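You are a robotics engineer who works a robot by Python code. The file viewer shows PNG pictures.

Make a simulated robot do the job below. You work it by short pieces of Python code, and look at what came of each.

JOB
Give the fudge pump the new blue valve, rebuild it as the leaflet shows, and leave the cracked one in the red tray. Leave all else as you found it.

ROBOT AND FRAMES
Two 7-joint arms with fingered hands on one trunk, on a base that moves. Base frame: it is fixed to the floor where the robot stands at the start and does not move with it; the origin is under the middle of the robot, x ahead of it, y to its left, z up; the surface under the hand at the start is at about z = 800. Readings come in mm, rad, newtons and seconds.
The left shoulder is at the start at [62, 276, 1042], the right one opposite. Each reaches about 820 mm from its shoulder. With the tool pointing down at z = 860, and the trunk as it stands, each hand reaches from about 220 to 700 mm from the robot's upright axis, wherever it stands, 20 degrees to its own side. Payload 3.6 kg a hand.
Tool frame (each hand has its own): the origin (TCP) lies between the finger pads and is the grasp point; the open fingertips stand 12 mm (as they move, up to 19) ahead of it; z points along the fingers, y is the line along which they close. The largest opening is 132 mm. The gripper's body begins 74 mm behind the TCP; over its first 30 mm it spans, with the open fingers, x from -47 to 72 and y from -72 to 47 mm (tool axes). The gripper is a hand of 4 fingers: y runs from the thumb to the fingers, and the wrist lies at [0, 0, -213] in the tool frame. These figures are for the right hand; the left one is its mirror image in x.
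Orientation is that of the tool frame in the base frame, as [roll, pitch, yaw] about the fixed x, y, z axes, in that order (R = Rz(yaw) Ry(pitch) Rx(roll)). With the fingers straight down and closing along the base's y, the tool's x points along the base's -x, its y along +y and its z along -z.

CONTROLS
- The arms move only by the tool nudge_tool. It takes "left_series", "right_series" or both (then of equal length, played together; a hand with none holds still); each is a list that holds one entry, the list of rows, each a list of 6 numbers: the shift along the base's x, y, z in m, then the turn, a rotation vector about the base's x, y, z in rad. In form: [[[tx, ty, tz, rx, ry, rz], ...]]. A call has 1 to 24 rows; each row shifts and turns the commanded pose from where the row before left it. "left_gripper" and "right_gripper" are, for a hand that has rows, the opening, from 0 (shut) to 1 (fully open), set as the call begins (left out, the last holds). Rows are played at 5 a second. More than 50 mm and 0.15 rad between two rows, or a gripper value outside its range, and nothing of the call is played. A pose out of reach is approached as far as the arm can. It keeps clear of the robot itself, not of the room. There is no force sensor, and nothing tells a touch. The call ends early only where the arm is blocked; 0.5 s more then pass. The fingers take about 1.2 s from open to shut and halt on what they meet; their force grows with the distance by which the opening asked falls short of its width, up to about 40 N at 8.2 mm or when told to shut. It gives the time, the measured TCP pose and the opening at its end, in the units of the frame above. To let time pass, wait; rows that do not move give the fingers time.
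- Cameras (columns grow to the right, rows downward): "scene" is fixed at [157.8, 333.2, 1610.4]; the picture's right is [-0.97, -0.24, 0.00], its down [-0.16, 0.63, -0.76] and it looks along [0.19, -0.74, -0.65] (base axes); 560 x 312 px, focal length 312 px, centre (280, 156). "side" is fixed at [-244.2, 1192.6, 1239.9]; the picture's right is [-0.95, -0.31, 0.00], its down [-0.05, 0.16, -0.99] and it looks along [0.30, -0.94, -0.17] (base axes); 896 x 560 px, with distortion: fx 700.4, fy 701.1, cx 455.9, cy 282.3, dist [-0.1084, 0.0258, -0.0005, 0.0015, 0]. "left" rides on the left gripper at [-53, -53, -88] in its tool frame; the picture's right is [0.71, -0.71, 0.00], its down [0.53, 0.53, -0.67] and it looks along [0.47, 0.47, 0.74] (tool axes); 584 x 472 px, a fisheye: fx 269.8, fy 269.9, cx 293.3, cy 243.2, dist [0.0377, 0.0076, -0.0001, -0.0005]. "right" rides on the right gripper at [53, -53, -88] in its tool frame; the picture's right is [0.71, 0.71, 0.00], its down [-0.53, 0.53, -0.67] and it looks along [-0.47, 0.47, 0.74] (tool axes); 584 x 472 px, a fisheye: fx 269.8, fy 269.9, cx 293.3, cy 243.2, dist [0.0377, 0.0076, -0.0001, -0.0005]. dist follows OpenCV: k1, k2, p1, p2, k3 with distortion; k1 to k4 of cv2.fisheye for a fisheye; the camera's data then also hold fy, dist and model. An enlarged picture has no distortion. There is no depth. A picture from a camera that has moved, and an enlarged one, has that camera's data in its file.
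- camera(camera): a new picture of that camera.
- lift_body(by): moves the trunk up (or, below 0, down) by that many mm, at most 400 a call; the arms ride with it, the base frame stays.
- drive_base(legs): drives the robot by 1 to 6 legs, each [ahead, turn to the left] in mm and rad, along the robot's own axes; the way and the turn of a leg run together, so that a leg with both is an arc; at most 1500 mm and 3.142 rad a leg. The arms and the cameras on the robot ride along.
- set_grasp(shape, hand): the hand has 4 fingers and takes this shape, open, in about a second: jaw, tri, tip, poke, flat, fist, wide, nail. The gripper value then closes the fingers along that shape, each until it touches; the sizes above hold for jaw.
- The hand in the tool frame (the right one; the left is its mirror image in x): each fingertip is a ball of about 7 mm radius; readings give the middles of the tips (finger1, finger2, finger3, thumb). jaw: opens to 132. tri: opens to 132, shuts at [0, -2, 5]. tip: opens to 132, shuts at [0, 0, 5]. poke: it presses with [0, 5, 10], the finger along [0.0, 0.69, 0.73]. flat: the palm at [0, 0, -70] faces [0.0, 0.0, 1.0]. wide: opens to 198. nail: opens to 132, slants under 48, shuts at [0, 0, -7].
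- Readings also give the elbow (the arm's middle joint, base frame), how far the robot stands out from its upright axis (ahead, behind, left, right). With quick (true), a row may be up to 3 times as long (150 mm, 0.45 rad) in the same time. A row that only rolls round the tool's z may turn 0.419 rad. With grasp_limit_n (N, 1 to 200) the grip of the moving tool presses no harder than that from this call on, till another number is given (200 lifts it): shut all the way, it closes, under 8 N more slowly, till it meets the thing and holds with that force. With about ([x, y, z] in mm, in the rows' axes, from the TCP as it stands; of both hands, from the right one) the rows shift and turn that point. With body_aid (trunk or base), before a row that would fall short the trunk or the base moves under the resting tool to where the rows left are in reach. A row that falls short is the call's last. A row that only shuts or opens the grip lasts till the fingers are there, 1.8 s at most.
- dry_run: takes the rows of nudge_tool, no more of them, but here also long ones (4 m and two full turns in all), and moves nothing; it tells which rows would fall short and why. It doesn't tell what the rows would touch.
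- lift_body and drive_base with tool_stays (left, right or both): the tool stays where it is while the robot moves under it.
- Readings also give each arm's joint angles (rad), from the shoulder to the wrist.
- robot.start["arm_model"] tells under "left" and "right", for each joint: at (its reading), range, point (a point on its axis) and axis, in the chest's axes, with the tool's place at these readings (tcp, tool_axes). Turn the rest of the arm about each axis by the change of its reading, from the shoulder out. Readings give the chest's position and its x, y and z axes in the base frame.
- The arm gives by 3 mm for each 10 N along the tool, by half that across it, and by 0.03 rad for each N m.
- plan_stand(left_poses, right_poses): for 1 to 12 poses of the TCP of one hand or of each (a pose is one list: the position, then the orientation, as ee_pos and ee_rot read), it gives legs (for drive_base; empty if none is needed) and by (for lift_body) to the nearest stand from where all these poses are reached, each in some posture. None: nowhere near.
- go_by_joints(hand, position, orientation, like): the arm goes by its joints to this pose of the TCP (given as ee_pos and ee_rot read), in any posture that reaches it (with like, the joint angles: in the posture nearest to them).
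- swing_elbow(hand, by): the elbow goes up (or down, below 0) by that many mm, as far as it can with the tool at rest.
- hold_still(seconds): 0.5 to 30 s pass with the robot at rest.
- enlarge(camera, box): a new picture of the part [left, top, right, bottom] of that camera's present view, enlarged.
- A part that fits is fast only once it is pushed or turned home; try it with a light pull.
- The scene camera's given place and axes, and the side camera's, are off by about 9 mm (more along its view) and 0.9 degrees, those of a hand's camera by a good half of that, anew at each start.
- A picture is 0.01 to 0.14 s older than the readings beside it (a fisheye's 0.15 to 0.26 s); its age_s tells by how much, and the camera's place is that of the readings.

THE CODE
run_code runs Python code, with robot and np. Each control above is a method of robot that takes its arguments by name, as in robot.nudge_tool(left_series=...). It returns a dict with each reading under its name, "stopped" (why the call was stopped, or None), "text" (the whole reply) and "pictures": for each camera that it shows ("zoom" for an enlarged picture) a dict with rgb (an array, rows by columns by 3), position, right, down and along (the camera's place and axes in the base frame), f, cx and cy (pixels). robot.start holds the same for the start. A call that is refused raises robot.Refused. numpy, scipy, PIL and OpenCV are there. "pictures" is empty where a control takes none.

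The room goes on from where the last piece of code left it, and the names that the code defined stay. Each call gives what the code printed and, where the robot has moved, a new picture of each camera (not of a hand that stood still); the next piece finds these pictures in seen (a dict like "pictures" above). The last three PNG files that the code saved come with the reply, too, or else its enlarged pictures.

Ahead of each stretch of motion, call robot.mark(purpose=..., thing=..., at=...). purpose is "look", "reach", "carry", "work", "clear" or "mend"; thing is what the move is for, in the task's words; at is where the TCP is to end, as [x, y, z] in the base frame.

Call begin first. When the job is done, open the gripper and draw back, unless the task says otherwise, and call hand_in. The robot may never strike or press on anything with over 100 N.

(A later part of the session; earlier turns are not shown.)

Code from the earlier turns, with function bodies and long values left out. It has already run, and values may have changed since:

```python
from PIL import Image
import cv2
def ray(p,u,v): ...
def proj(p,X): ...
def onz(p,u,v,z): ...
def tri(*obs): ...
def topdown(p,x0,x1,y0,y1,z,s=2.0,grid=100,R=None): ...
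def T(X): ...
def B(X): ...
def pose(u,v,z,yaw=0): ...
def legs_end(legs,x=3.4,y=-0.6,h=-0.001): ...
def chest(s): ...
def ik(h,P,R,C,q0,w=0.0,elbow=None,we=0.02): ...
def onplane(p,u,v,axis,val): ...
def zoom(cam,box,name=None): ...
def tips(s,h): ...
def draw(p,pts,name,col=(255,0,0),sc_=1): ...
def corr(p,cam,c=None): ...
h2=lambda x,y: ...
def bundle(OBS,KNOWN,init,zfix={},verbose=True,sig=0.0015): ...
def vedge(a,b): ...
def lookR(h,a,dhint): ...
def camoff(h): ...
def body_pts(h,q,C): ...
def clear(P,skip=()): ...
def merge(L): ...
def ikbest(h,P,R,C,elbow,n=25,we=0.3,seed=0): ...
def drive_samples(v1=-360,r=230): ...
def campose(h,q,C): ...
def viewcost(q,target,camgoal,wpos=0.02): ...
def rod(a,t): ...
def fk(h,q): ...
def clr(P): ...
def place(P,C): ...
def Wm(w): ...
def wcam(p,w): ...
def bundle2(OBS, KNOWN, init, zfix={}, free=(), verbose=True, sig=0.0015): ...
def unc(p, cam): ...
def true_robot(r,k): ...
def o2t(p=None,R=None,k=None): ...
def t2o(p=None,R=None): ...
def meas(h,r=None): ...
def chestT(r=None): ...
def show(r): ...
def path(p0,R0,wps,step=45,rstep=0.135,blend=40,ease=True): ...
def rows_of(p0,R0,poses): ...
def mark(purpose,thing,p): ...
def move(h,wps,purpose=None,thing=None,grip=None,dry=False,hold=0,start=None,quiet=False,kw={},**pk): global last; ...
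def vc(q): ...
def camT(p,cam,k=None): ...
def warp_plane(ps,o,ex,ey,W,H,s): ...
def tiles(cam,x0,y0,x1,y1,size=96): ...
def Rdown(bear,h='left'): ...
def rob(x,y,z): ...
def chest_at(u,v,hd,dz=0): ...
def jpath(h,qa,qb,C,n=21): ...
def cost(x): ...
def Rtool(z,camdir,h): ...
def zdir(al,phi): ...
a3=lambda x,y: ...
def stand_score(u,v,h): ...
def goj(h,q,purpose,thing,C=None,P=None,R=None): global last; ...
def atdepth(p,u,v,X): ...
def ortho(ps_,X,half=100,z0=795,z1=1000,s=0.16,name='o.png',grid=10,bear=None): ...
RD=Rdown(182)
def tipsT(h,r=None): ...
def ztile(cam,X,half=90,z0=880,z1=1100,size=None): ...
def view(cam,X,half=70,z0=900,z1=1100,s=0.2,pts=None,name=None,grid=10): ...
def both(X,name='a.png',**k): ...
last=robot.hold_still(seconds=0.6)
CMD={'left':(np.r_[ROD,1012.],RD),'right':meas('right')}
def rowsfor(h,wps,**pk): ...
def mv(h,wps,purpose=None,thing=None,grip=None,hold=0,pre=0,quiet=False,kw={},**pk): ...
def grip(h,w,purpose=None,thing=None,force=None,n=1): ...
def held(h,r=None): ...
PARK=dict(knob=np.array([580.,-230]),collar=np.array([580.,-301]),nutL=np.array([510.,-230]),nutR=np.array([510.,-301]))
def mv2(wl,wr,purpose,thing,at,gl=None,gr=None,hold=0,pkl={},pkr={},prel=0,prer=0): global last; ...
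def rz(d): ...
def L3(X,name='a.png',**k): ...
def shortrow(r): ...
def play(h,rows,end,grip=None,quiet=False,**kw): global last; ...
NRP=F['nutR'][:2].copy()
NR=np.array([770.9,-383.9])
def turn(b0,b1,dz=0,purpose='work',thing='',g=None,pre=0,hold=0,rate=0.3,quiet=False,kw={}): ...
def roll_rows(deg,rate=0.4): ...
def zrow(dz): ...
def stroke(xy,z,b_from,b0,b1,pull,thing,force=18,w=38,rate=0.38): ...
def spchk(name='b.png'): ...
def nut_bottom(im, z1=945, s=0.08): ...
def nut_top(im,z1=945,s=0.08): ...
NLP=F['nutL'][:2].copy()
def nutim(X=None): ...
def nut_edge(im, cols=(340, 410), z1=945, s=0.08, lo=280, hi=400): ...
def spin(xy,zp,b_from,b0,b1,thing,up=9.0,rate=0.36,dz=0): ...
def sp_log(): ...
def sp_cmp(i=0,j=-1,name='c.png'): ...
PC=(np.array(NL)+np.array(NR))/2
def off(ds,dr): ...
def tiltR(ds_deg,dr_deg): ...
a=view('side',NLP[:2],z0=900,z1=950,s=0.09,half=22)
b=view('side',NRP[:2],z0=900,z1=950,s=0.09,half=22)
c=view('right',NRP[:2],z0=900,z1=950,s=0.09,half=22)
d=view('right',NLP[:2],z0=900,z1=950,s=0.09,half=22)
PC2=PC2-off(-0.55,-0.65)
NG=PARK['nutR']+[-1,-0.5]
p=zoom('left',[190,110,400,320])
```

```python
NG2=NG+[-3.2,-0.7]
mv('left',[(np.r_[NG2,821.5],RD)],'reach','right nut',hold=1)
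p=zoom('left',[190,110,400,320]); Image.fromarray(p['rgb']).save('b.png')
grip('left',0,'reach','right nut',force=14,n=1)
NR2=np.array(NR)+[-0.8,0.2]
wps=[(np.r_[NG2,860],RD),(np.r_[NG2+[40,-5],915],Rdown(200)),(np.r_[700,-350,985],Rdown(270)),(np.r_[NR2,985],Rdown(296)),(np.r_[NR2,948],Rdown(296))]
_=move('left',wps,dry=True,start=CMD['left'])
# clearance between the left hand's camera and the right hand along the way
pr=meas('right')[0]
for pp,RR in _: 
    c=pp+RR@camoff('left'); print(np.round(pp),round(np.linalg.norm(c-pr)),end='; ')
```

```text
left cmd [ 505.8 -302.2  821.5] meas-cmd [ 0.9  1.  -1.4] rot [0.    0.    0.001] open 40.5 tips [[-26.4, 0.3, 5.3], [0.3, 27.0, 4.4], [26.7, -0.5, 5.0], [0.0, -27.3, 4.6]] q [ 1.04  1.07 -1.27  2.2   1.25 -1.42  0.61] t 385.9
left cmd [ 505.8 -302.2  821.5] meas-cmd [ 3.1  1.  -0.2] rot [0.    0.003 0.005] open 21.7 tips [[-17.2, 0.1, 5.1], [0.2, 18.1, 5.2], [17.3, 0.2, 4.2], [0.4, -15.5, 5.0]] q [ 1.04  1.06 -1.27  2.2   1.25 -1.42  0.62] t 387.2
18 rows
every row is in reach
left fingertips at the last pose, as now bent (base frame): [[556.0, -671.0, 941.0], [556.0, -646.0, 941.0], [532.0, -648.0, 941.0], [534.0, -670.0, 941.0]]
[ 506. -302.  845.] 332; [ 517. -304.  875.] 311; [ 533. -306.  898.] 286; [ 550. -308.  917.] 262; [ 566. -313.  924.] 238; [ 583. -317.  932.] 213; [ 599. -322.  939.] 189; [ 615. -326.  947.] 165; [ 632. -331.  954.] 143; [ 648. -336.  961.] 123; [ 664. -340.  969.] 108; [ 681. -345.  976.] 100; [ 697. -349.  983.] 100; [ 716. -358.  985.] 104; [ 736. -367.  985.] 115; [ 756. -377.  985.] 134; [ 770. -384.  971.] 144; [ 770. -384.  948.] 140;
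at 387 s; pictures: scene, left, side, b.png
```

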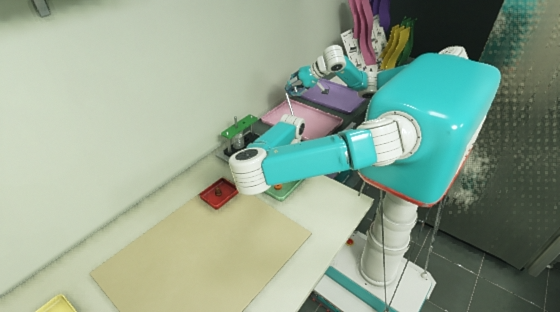

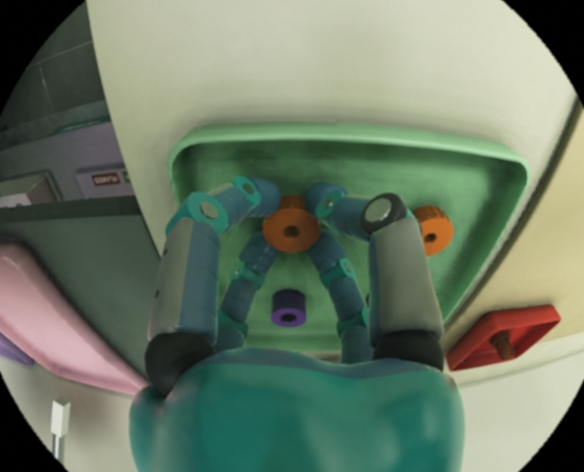

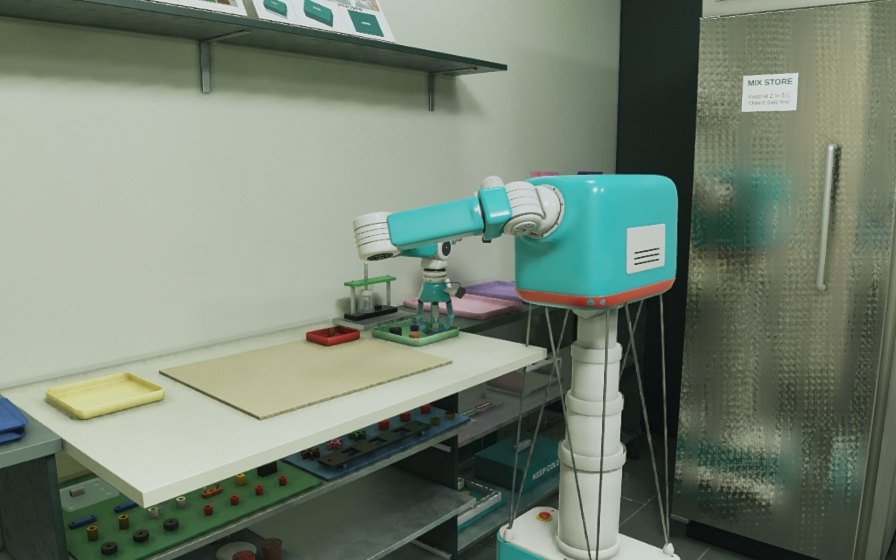

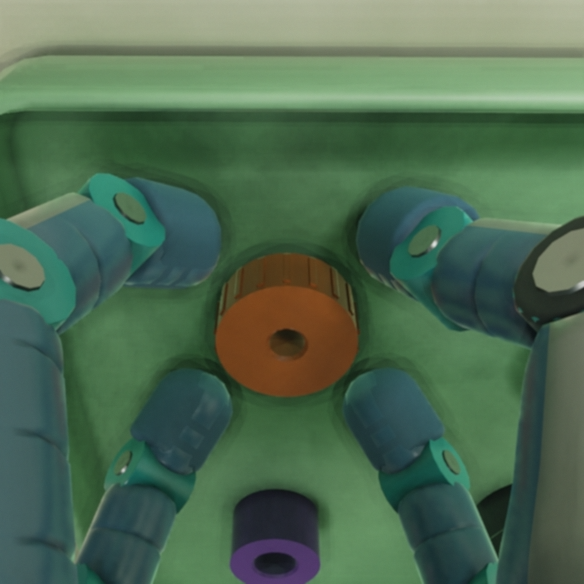

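```python
wps=[(np.r_[NG2,860],RD),(np.r_[555,-298,915],Rdown(205)),(np.r_[700,-305,1000],Rdown(283)),(np.r_[755,-355,1000],Rdown(296)),(np.r_[NR2,980],Rdown(296)),(np.r_[NR2,947.5],Rdown(296))]
mv('left',wps,'carry','right nut',hold=2)
L3(NRP[:2],z0=905,z1=960,s=0.08,half=26)
p=zoom('left',[190,110,400,320]); Image.fromarray(p['rgb']).save('c.png')
```

```text
left cmd [ 770.1 -383.7  947.5] meas-cmd [ 1.9  0.1 -0.3] rot [ 0.004 -0.     0.   ] open 21.7 tips [[-15.8, -0.5, 3.9], [0.0, 18.2, 3.6], [15.8, 0.0, 3.6], [0.4, -15.1, 3.5]] q [ 1.53  0.45 -1.17  0.79  1.48 -1.62  1.88] t 391.9
at 392 s; pictures: scene, left, side, a.png, c.png
```

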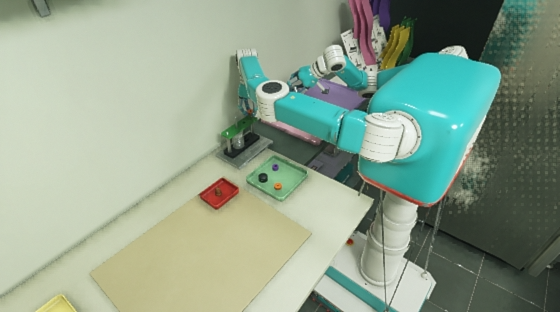

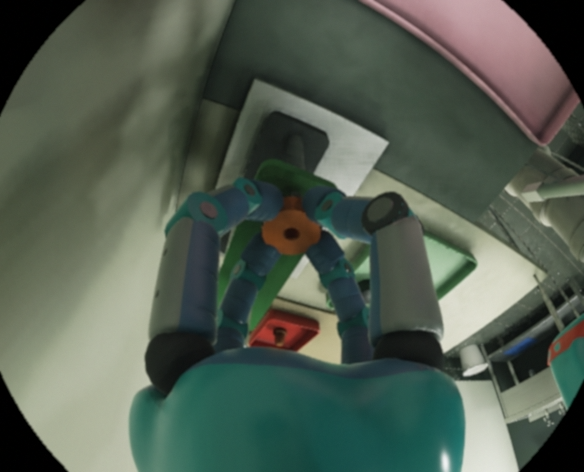

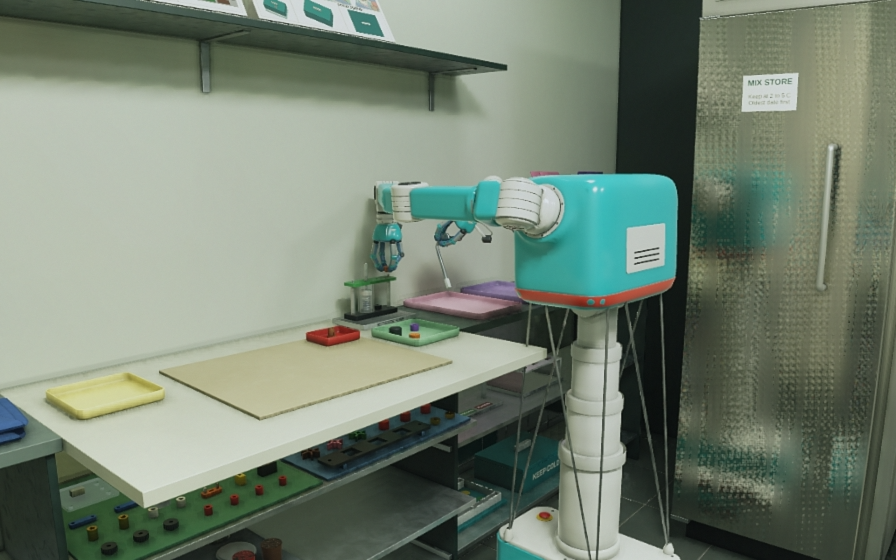

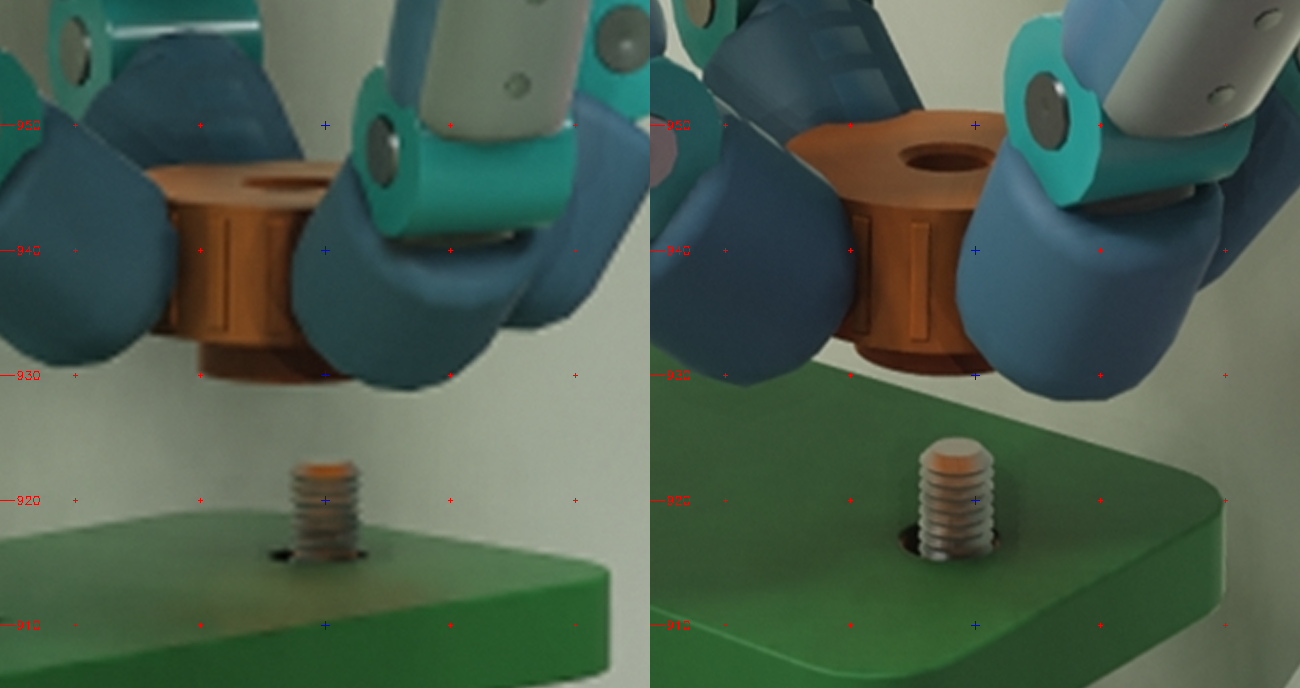

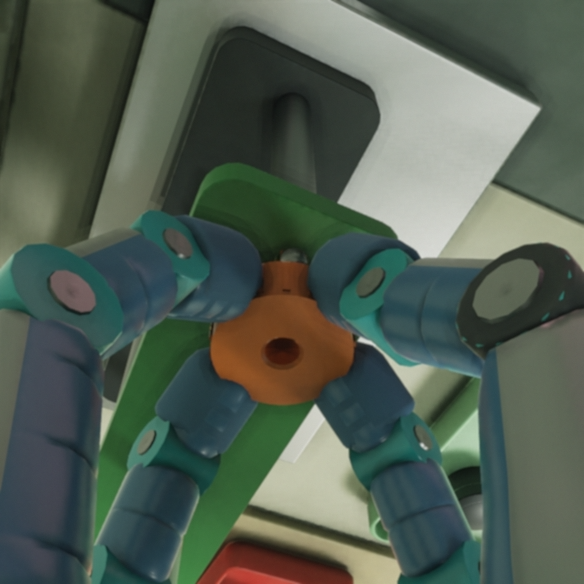

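```python
def offR(ds,dr): return np.linalg.solve(np.array([[-0.68,-0.73],[0.65,-0.76]]),[ds,dr])
NR2=NR2-offR(-2.7,-0.8); print(NR2)
mv('left',[(np.r_[NR2,942],Rdown(296))],'carry','right nut',hold=2)
L3(NRP[:2],z0=905,z1=950,s=0.08,half=26)
```

```text
[ 768.619 -386.019]
left cmd [ 768.6 -386.   942. ] meas-cmd [ 2.3  0.4 -1.1] rot [ 0.004 -0.     0.   ] open 21.7 tips [[-15.8, -0.5, 3.9], [0.0, 18.2, 3.6], [15.8, 0.0, 3.6], [0.4, -15.1, 3.5]] q [ 1.52  0.45 -1.17  0.81  1.48 -1.61  1.89] t 393.0
at 393 s; pictures: scene, left, side, a.png
```

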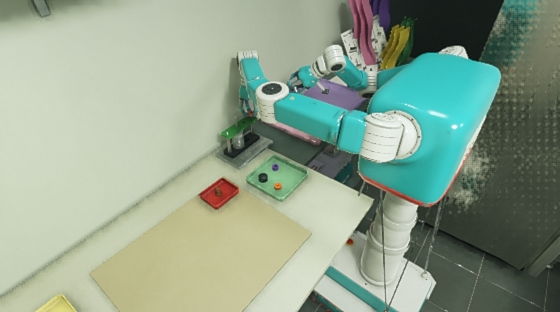

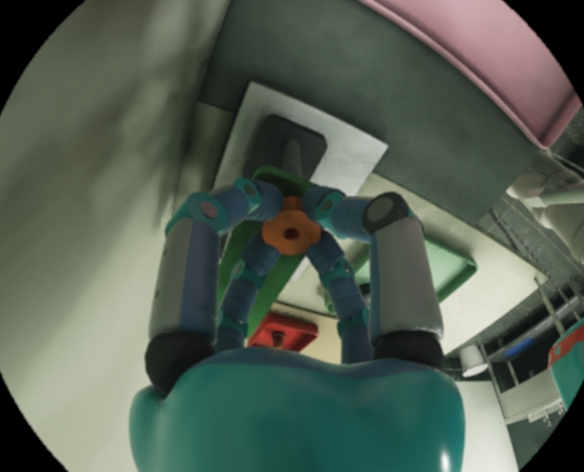

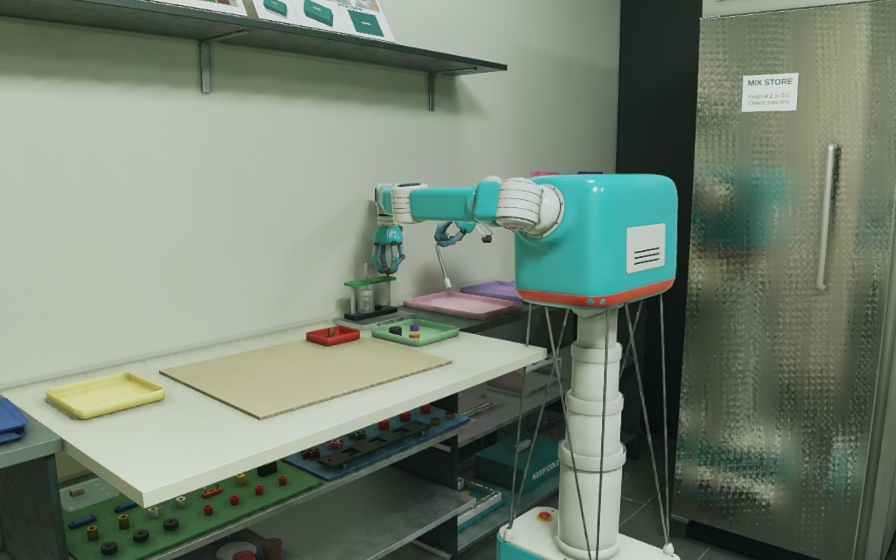

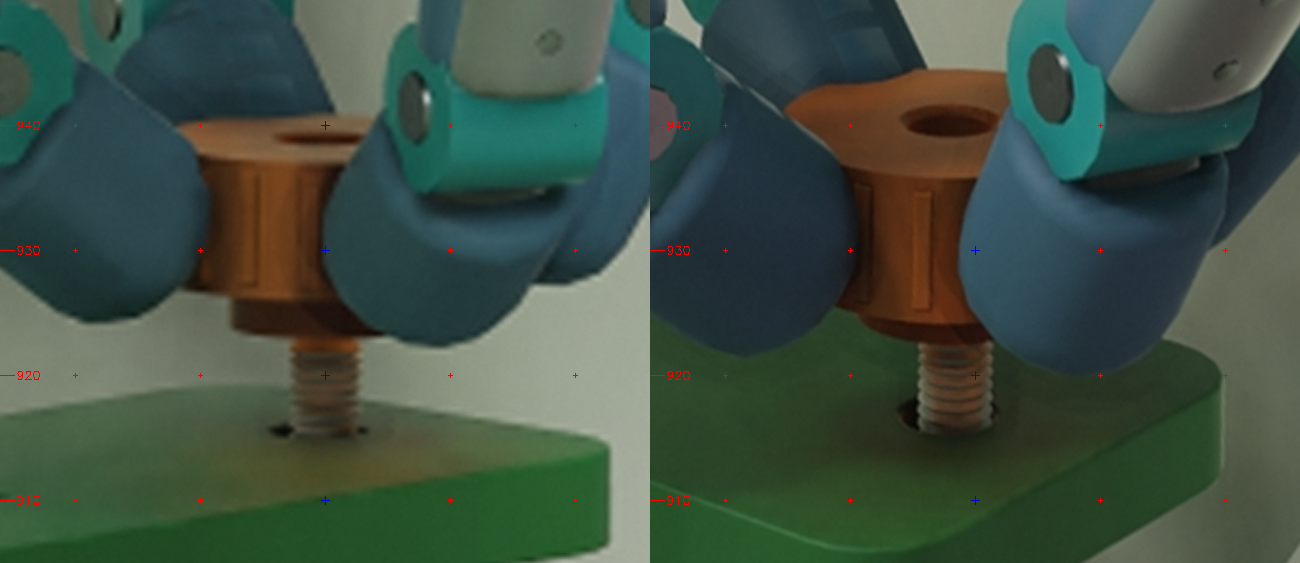

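```python
NR2=NR2-offR(-0.25,-0.35)
mv('left',[(np.r_[NR2,935.8],Rdown(296))],'carry','right nut',hold=1,step=3)
L3(NRP[:2],z0=905,z1=950,s=0.08,half=26)
print(nut_bottom(nutim(NRP)))
```

```text
left cmd [ 768.7 -386.4  935.8] meas-cmd [2.8 1.  1. ] rot [ 0.006 -0.001  0.002] open 22.0 tips [[-15.8, -0.5, 3.9], [0.0, 18.2, 3.6], [15.8, 0.0, 3.6], [0.4, -15.1, 3.5]] q [ 1.51  0.44 -1.17  0.8   1.47 -1.6   1.89] t 394.1
919.08
at 394 s; pictures: scene, left, side, a.png
```

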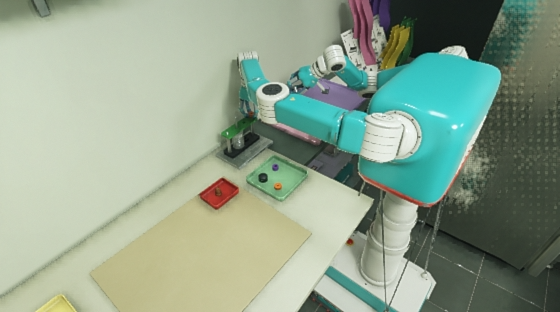

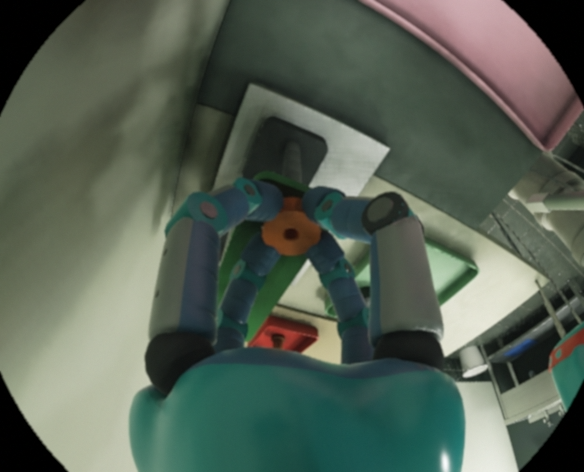

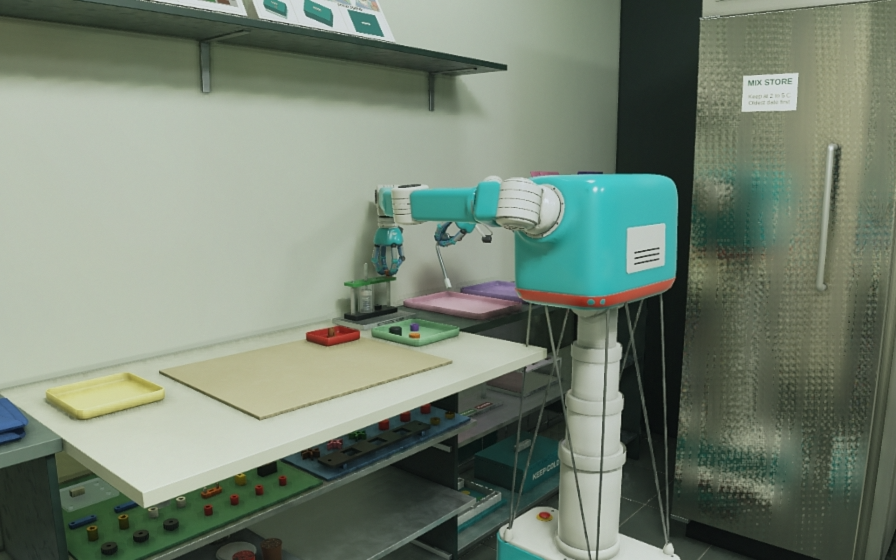

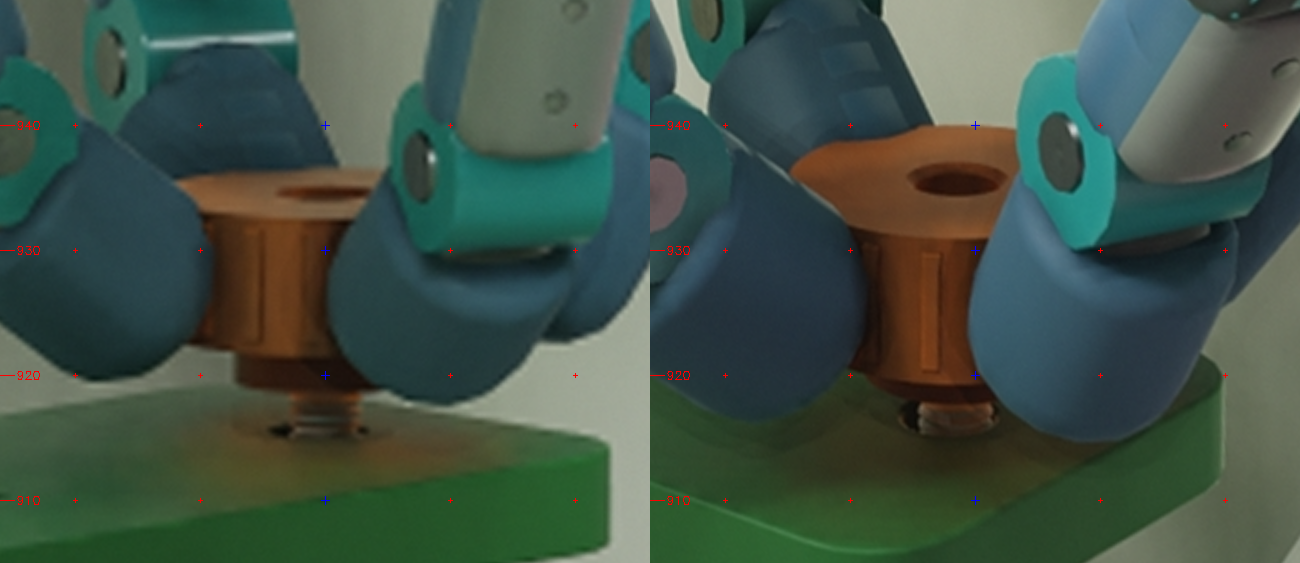

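```python
o=np.array([-0.4,1.2,0]); C=CMD['left'][0]+Rdown(296)@o
wps=[(C-Rdown(b)@o+[0,0,-(296-b)/360],Rdown(b)) for b in np.linspace(296,66,6)[1:]]
mv('left',wps,'work','right nut',hold=1,rstep=0.145,blend=0.2)
L3(NRP[:2],z0=905,z1=950,s=0.08,half=26)
print(nut_bottom(nutim(NRP)),C)
```

```text
left cmd [ 770.7 -385.4  935.2] meas-cmd [1.9 1.8 0.9] rot [ 0.003 -0.002  0.005] open 21.7 tips [[-15.8, -0.5, 3.9], [0.0, 18.2, 3.6], [15.8, 0.0, 3.6], [-0.2, -15.2, 4.7]] q [ 1.53  0.45 -1.22  0.79  1.52 -1.58 -2.13] t 401.1
None [ 769.454 -385.419  935.8  ]
at 401 s; pictures: scene, left, side, a.png
```

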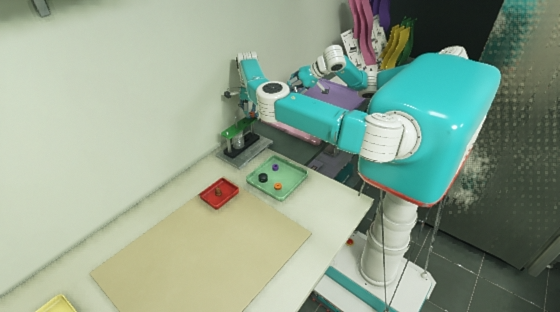

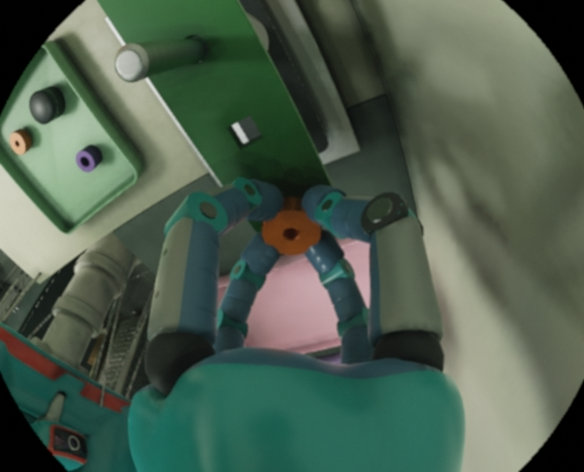

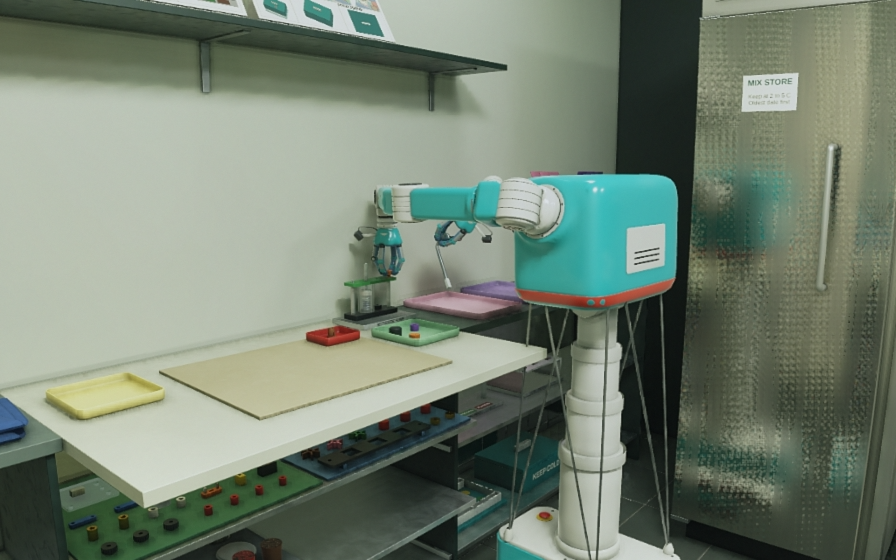

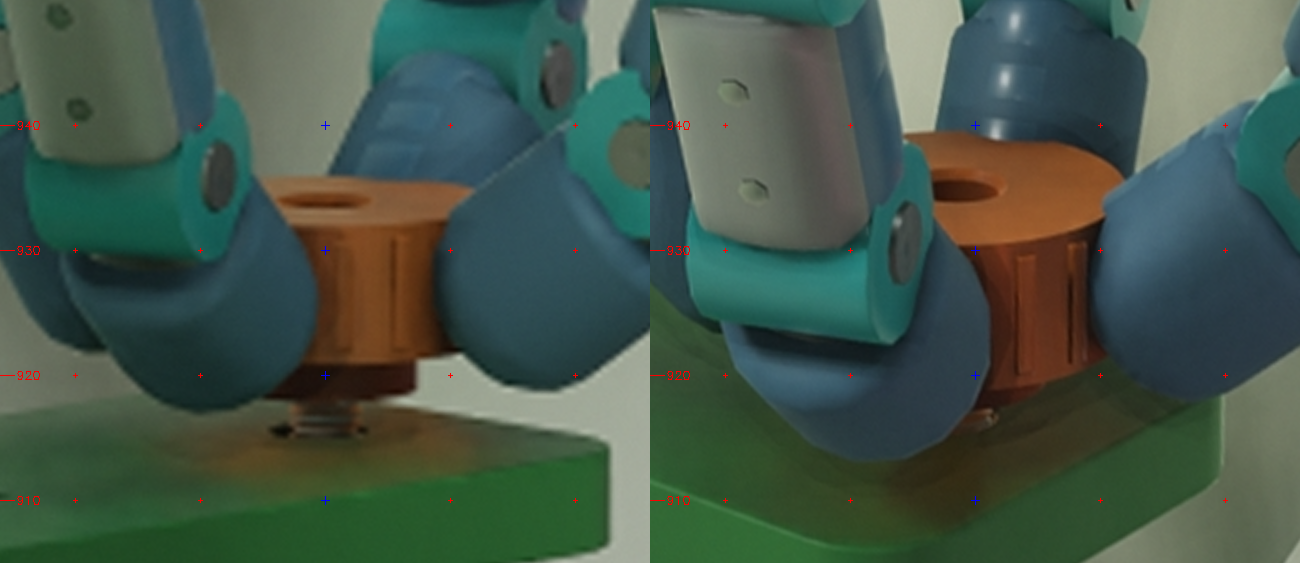

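```python
def strokeT(xy,z,b_from,b0,b1,push,thing,force=18,w=38,rate=0.38):
    """let go, wind back to b0 over xy at height z, grip, turn to b1 while going down by push"""
    p,R=CMD['left']; end=(np.r_[xy,z],Rdown(b0)); mark('reach',thing,end[0])
    rows,_=rowsfor('left',[(np.r_[xy,z],R)]) if np.linalg.norm(end[0]-p)>0.05 else ([],None)
    play('left',[[0.]*6]*2+rows+roll_rows(b0-b_from),end,grip=w,quiet=True)
    play('left',[[0.]*6],end,grip=0,quiet=True,grasp_limit_n=force)
    b=last['left_opening']
    end=(np.r_[xy,z-push],Rdown(b1)); mark('work',thing,end[0])
    play('left',(zrow(-push) if push else [])+roll_rows(b1-b0,rate),end,quiet=True)
    print('shut',b,last['left_opening'],'meas-cmd',(meas('left')[0]-end[0]).round(1),'held',held('left')[0].round(1),'t',last['time'])
def hole_z(X):
    im=nutim(X); c0=im.shape[1]//2; a=im[:,c0-12:c0+22].astype(float).mean(1); r=a[:,0]
    o=np.where((a[:,0]>a[:,2]*1.4)&(a[:,0]>60))[0]; t=o.min()
    seg=r[t+8:t+40]; w=np.clip(np.median(np.r_[r[t+6:t+10],r[t+36:t+40]])-seg,0,None)**2
    return round(945-(t+8+(w*np.arange(len(w))).sum()/w.sum())*0.08,2)
print(hole_z(NRP))
CR=C[:2]+[0.2,0.2]
for k in range(3):
    strokeT(CR,938.8-0.64*k,66,296,66,0.6,'right nut',force=14)
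    print(hole_z(NRP))
L3(NRP[:2],z0=905,z1=950,s=0.08,half=26); sp_log(); sp_cmp()
```

```text
933.82
shut 21.2 20.9 meas-cmd [ 3.2  0.6 -1.7] held [-0.7  2.   4.4] t 409.8
933.21
shut 18.7 19.4 meas-cmd [ 2.4  1.8 -1.6] held [-0.2  0.8  5.4] t 418.7
932.57
shut 20.8 20.5 meas-cmd [ 3.7  1.  -1.4] held [-0.2  1.8  5. ] t 427.6
931.96
right 15.0 [[10.9, 0.0, 4.9], [0.3, 12.2, 4.3], [-5.2, 0.8, 0.0], [0.3, -4.7, -0.1]]
spout pictures at 188.9 427.6
at 428 s; pictures: scene, side, a.png, c.png
```

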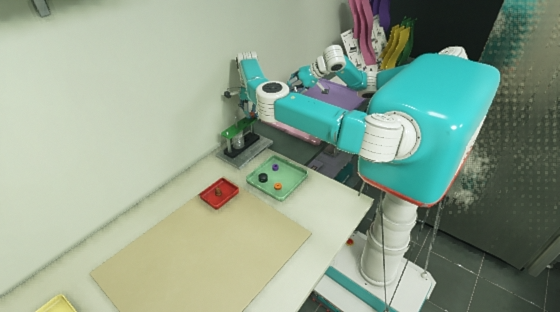

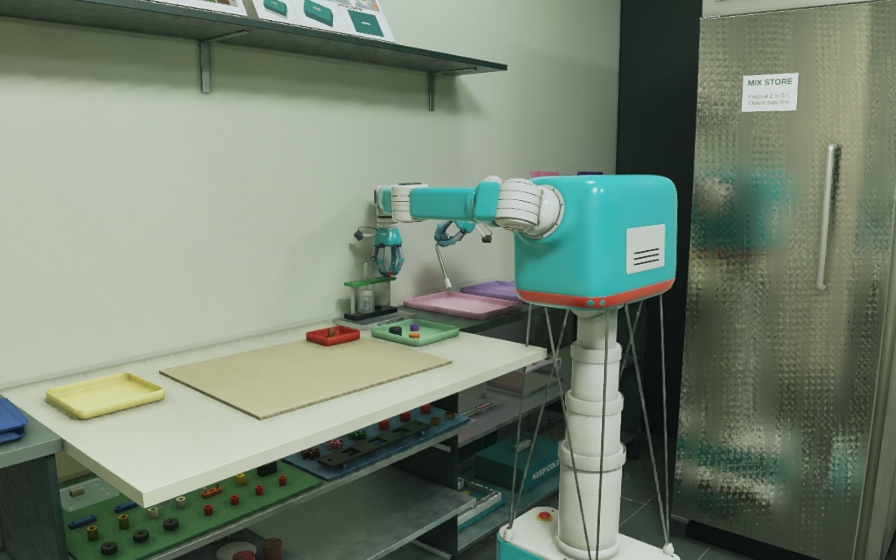

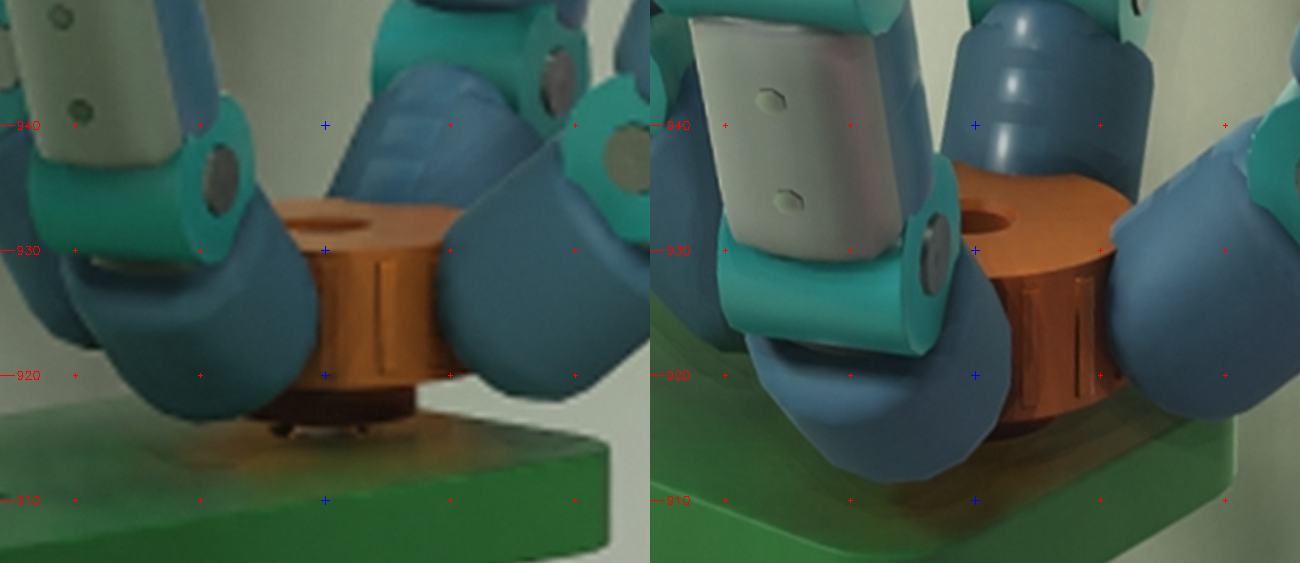

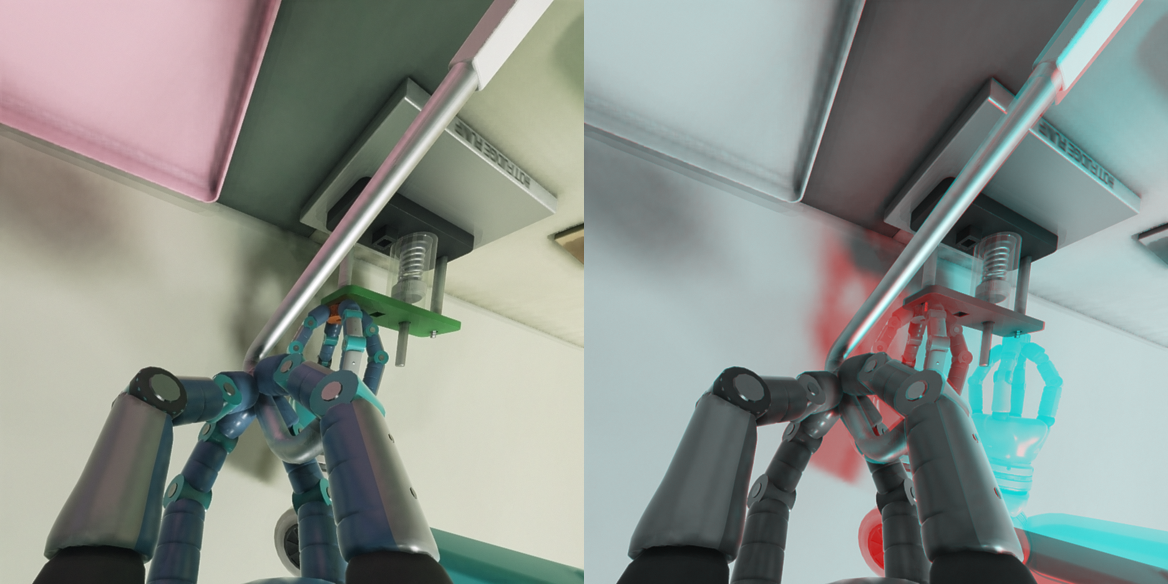

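```python
for k in range(2):
    strokeT(CR,937.2-0.5*k,66,296,66,0.6,'right nut',force=16)
    print(hole_z(NRP))
L3(NRP[:2],z0=905,z1=950,s=0.08,half=26)
p=zoom('left',[190,110,400,320]); Image.fromarray(p['rgb']).save('c.png')
```

```text
shut 18.0 18.7 meas-cmd [ 3.2  0.4 -1.2] held [0.2 1.6 5.4] t 436.3
931.31
shut 19.9 20.6 meas-cmd [ 1.5  1.6 -1.2] held [-1.3  0.5  5.5] t 445.2
930.69
at 445 s; pictures: scene, side, a.png, c.png
```

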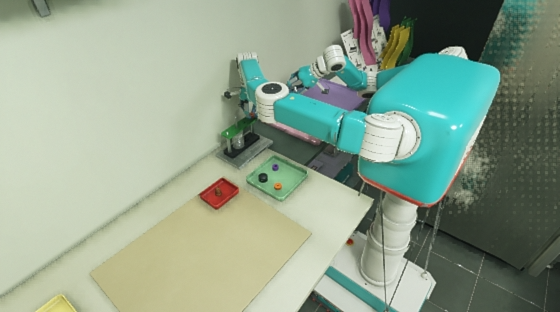

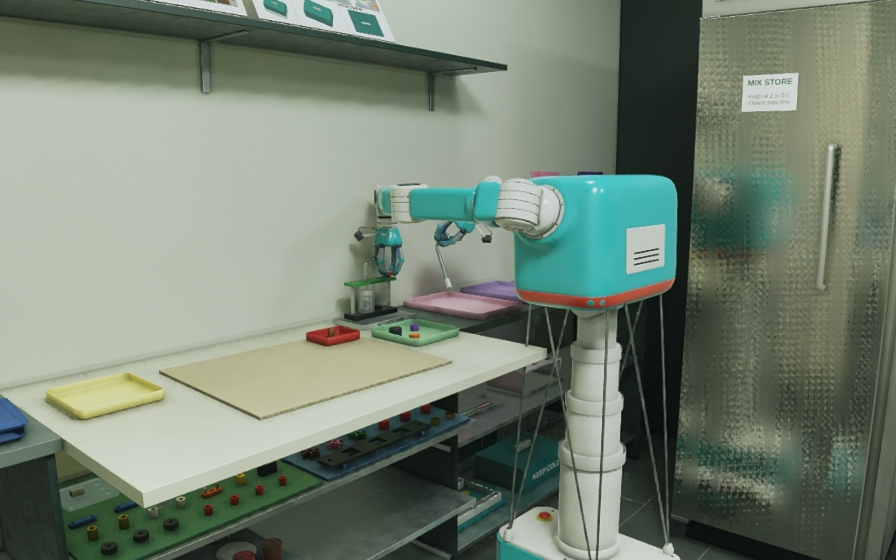

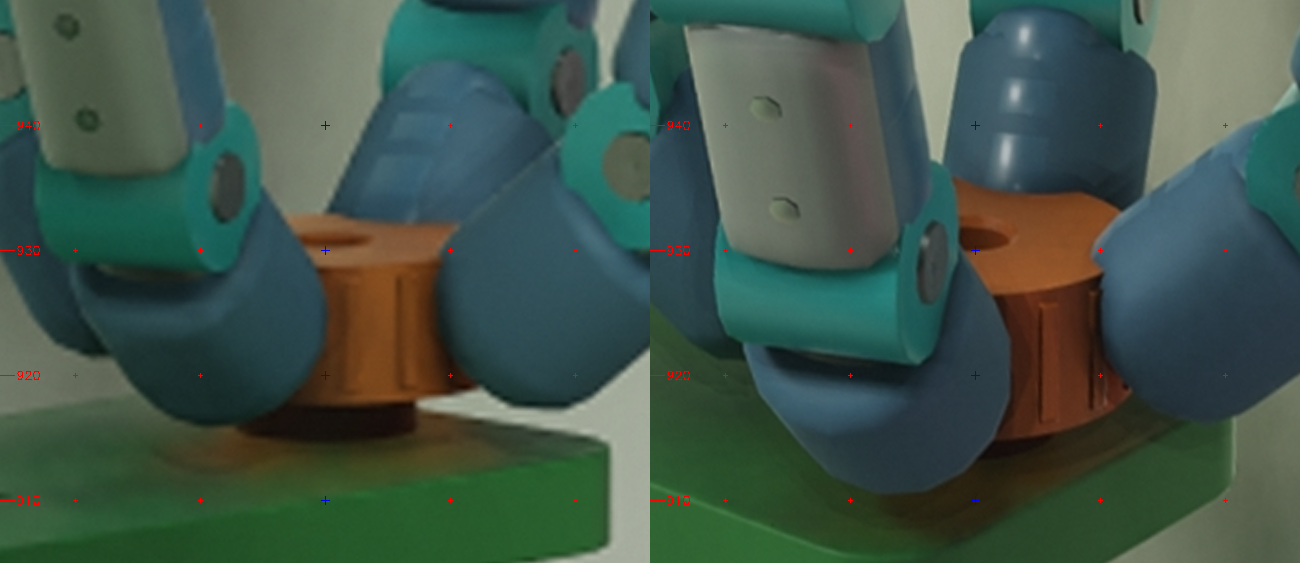

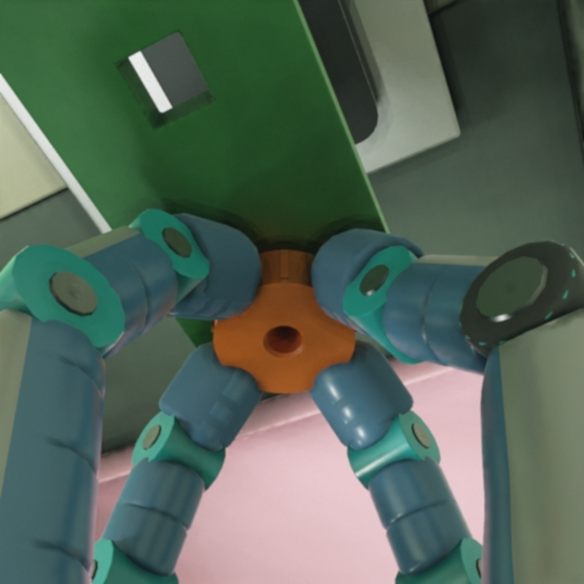

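```python
def ribpic():
    p=zoom('left',[268,188,320,226]); return cv2.resize(p['rgb'],(400,292))
def sidepic(X): return cv2.resize(view('side',X[:2],z0=908,z1=938,s=0.08,half=20,grid=0),(400,300))
def strip(pics): Image.fromarray(np.hstack([np.vstack(x) for x in pics])).save('a.png')
CR2=CR+[-0.3,0.3]
p,R=CMD['left']; end=(np.r_[CR2,936.0],Rdown(256)); mark('reach','right nut',end[0])
rows,_=rowsfor('left',[(end[0],R)])
play('left',[[0.]*6]*2+rows+roll_rows(256-66),end,grip=38,quiet=True)
play('left',[[0.]*6],end,grip=0,quiet=True,grasp_limit_n=19)
pics=[(ribpic(),sidepic(NRP))]; print(hole_z(NRP))
turn(256,166,thing='right nut',rate=0.3,hold=1)
pics.append((ribpic(),sidepic(NRP))); print(hole_z(NRP))
strip(pics)
```

```text
Traceback (most recent call last):
  File "code151", line 10, in <module>
    pics=[(ribpic(),sidepic(NRP))]; print(hole_z(NRP))
                                          ~~~~~~^^^^^
  File "code149", line 13, in hole_z
    o=np.where((a[:,0]>a[:,2]*1.4)&(a[:,0]>60))[0]; t=o.min()
                                                      ~~~~~^^
ValueError: zero-size array to reduction operation minimum which has no identity
at 450 s; pictures: scene, left, side, 1055_zoom.png, 1057_zoom.png, 1059_zoom.png
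```

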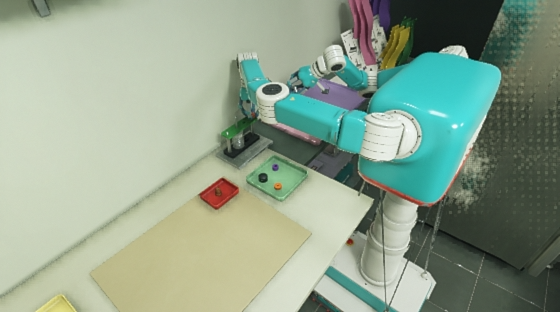

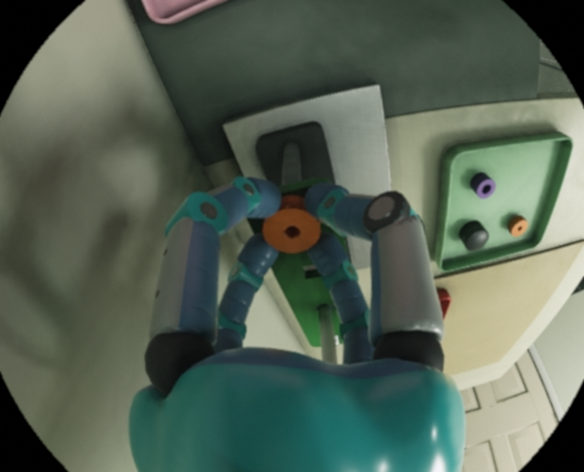

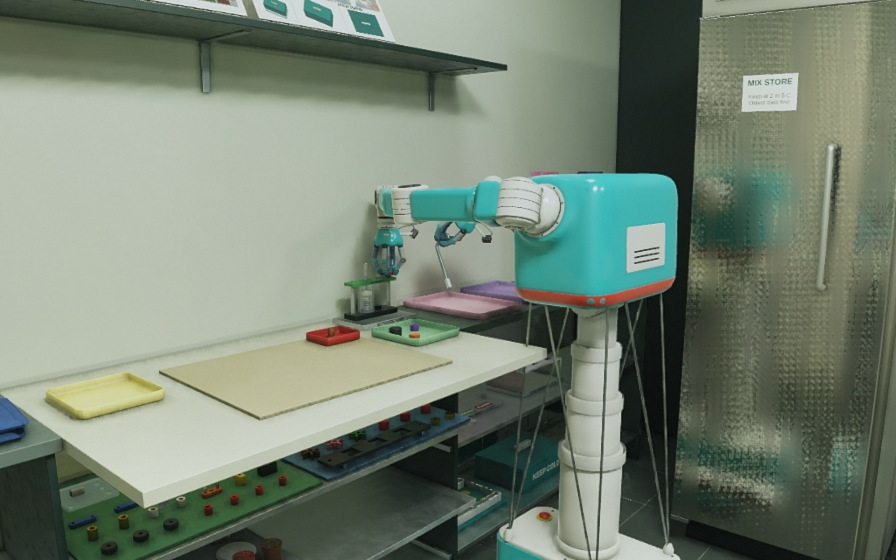

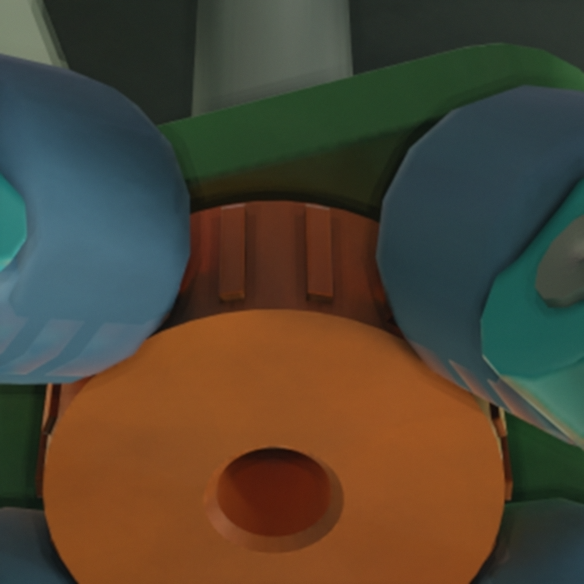

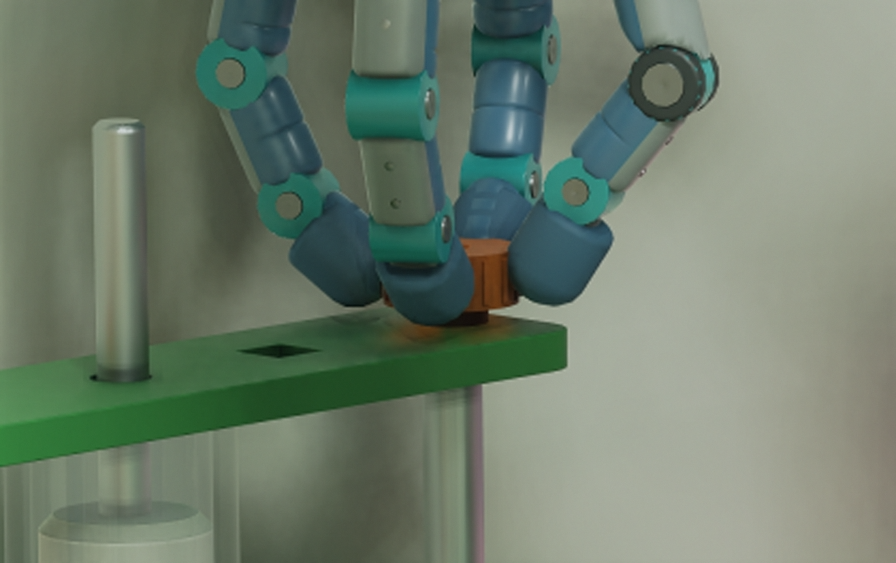

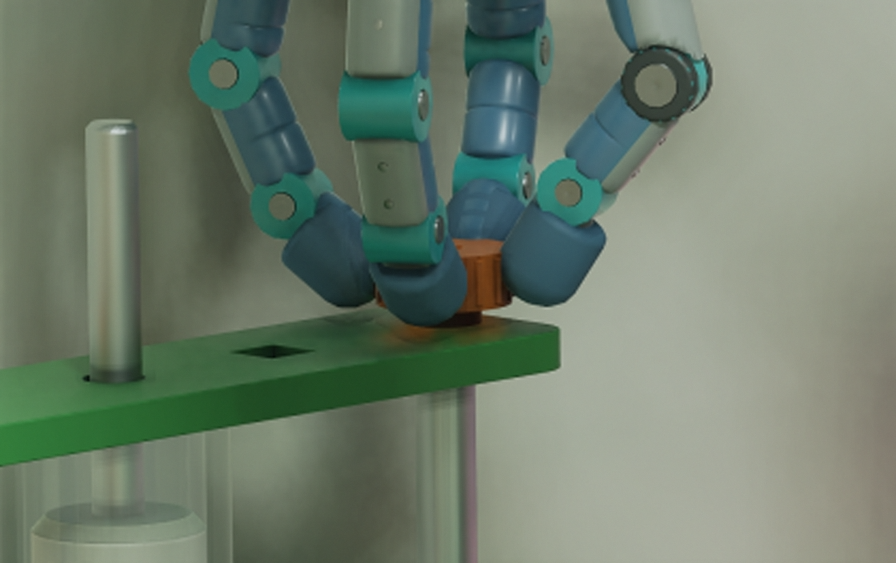

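```python
turn(256,166,thing='right nut',rate=0.3,hold=1)
pics.append((ribpic(),sidepic(NRP)))
strip(pics)
```

```text
left cmd [ 769.4 -384.9  936. ] meas-cmd [ 0.6  1.9 -2.4] rot [ 0.002 -0.001  0.   ] open 23.4 tips [[-15.7, 0.0, 3.4], [0.6, 18.6, 5.0], [16.9, 0.0, 4.0], [-0.9, -14.6, 3.7]] q [ 1.53  0.47 -1.24  0.82  1.54 -1.57 -0.37] t 452.5
at 453 s; pictures: scene, left, side, a.png
```

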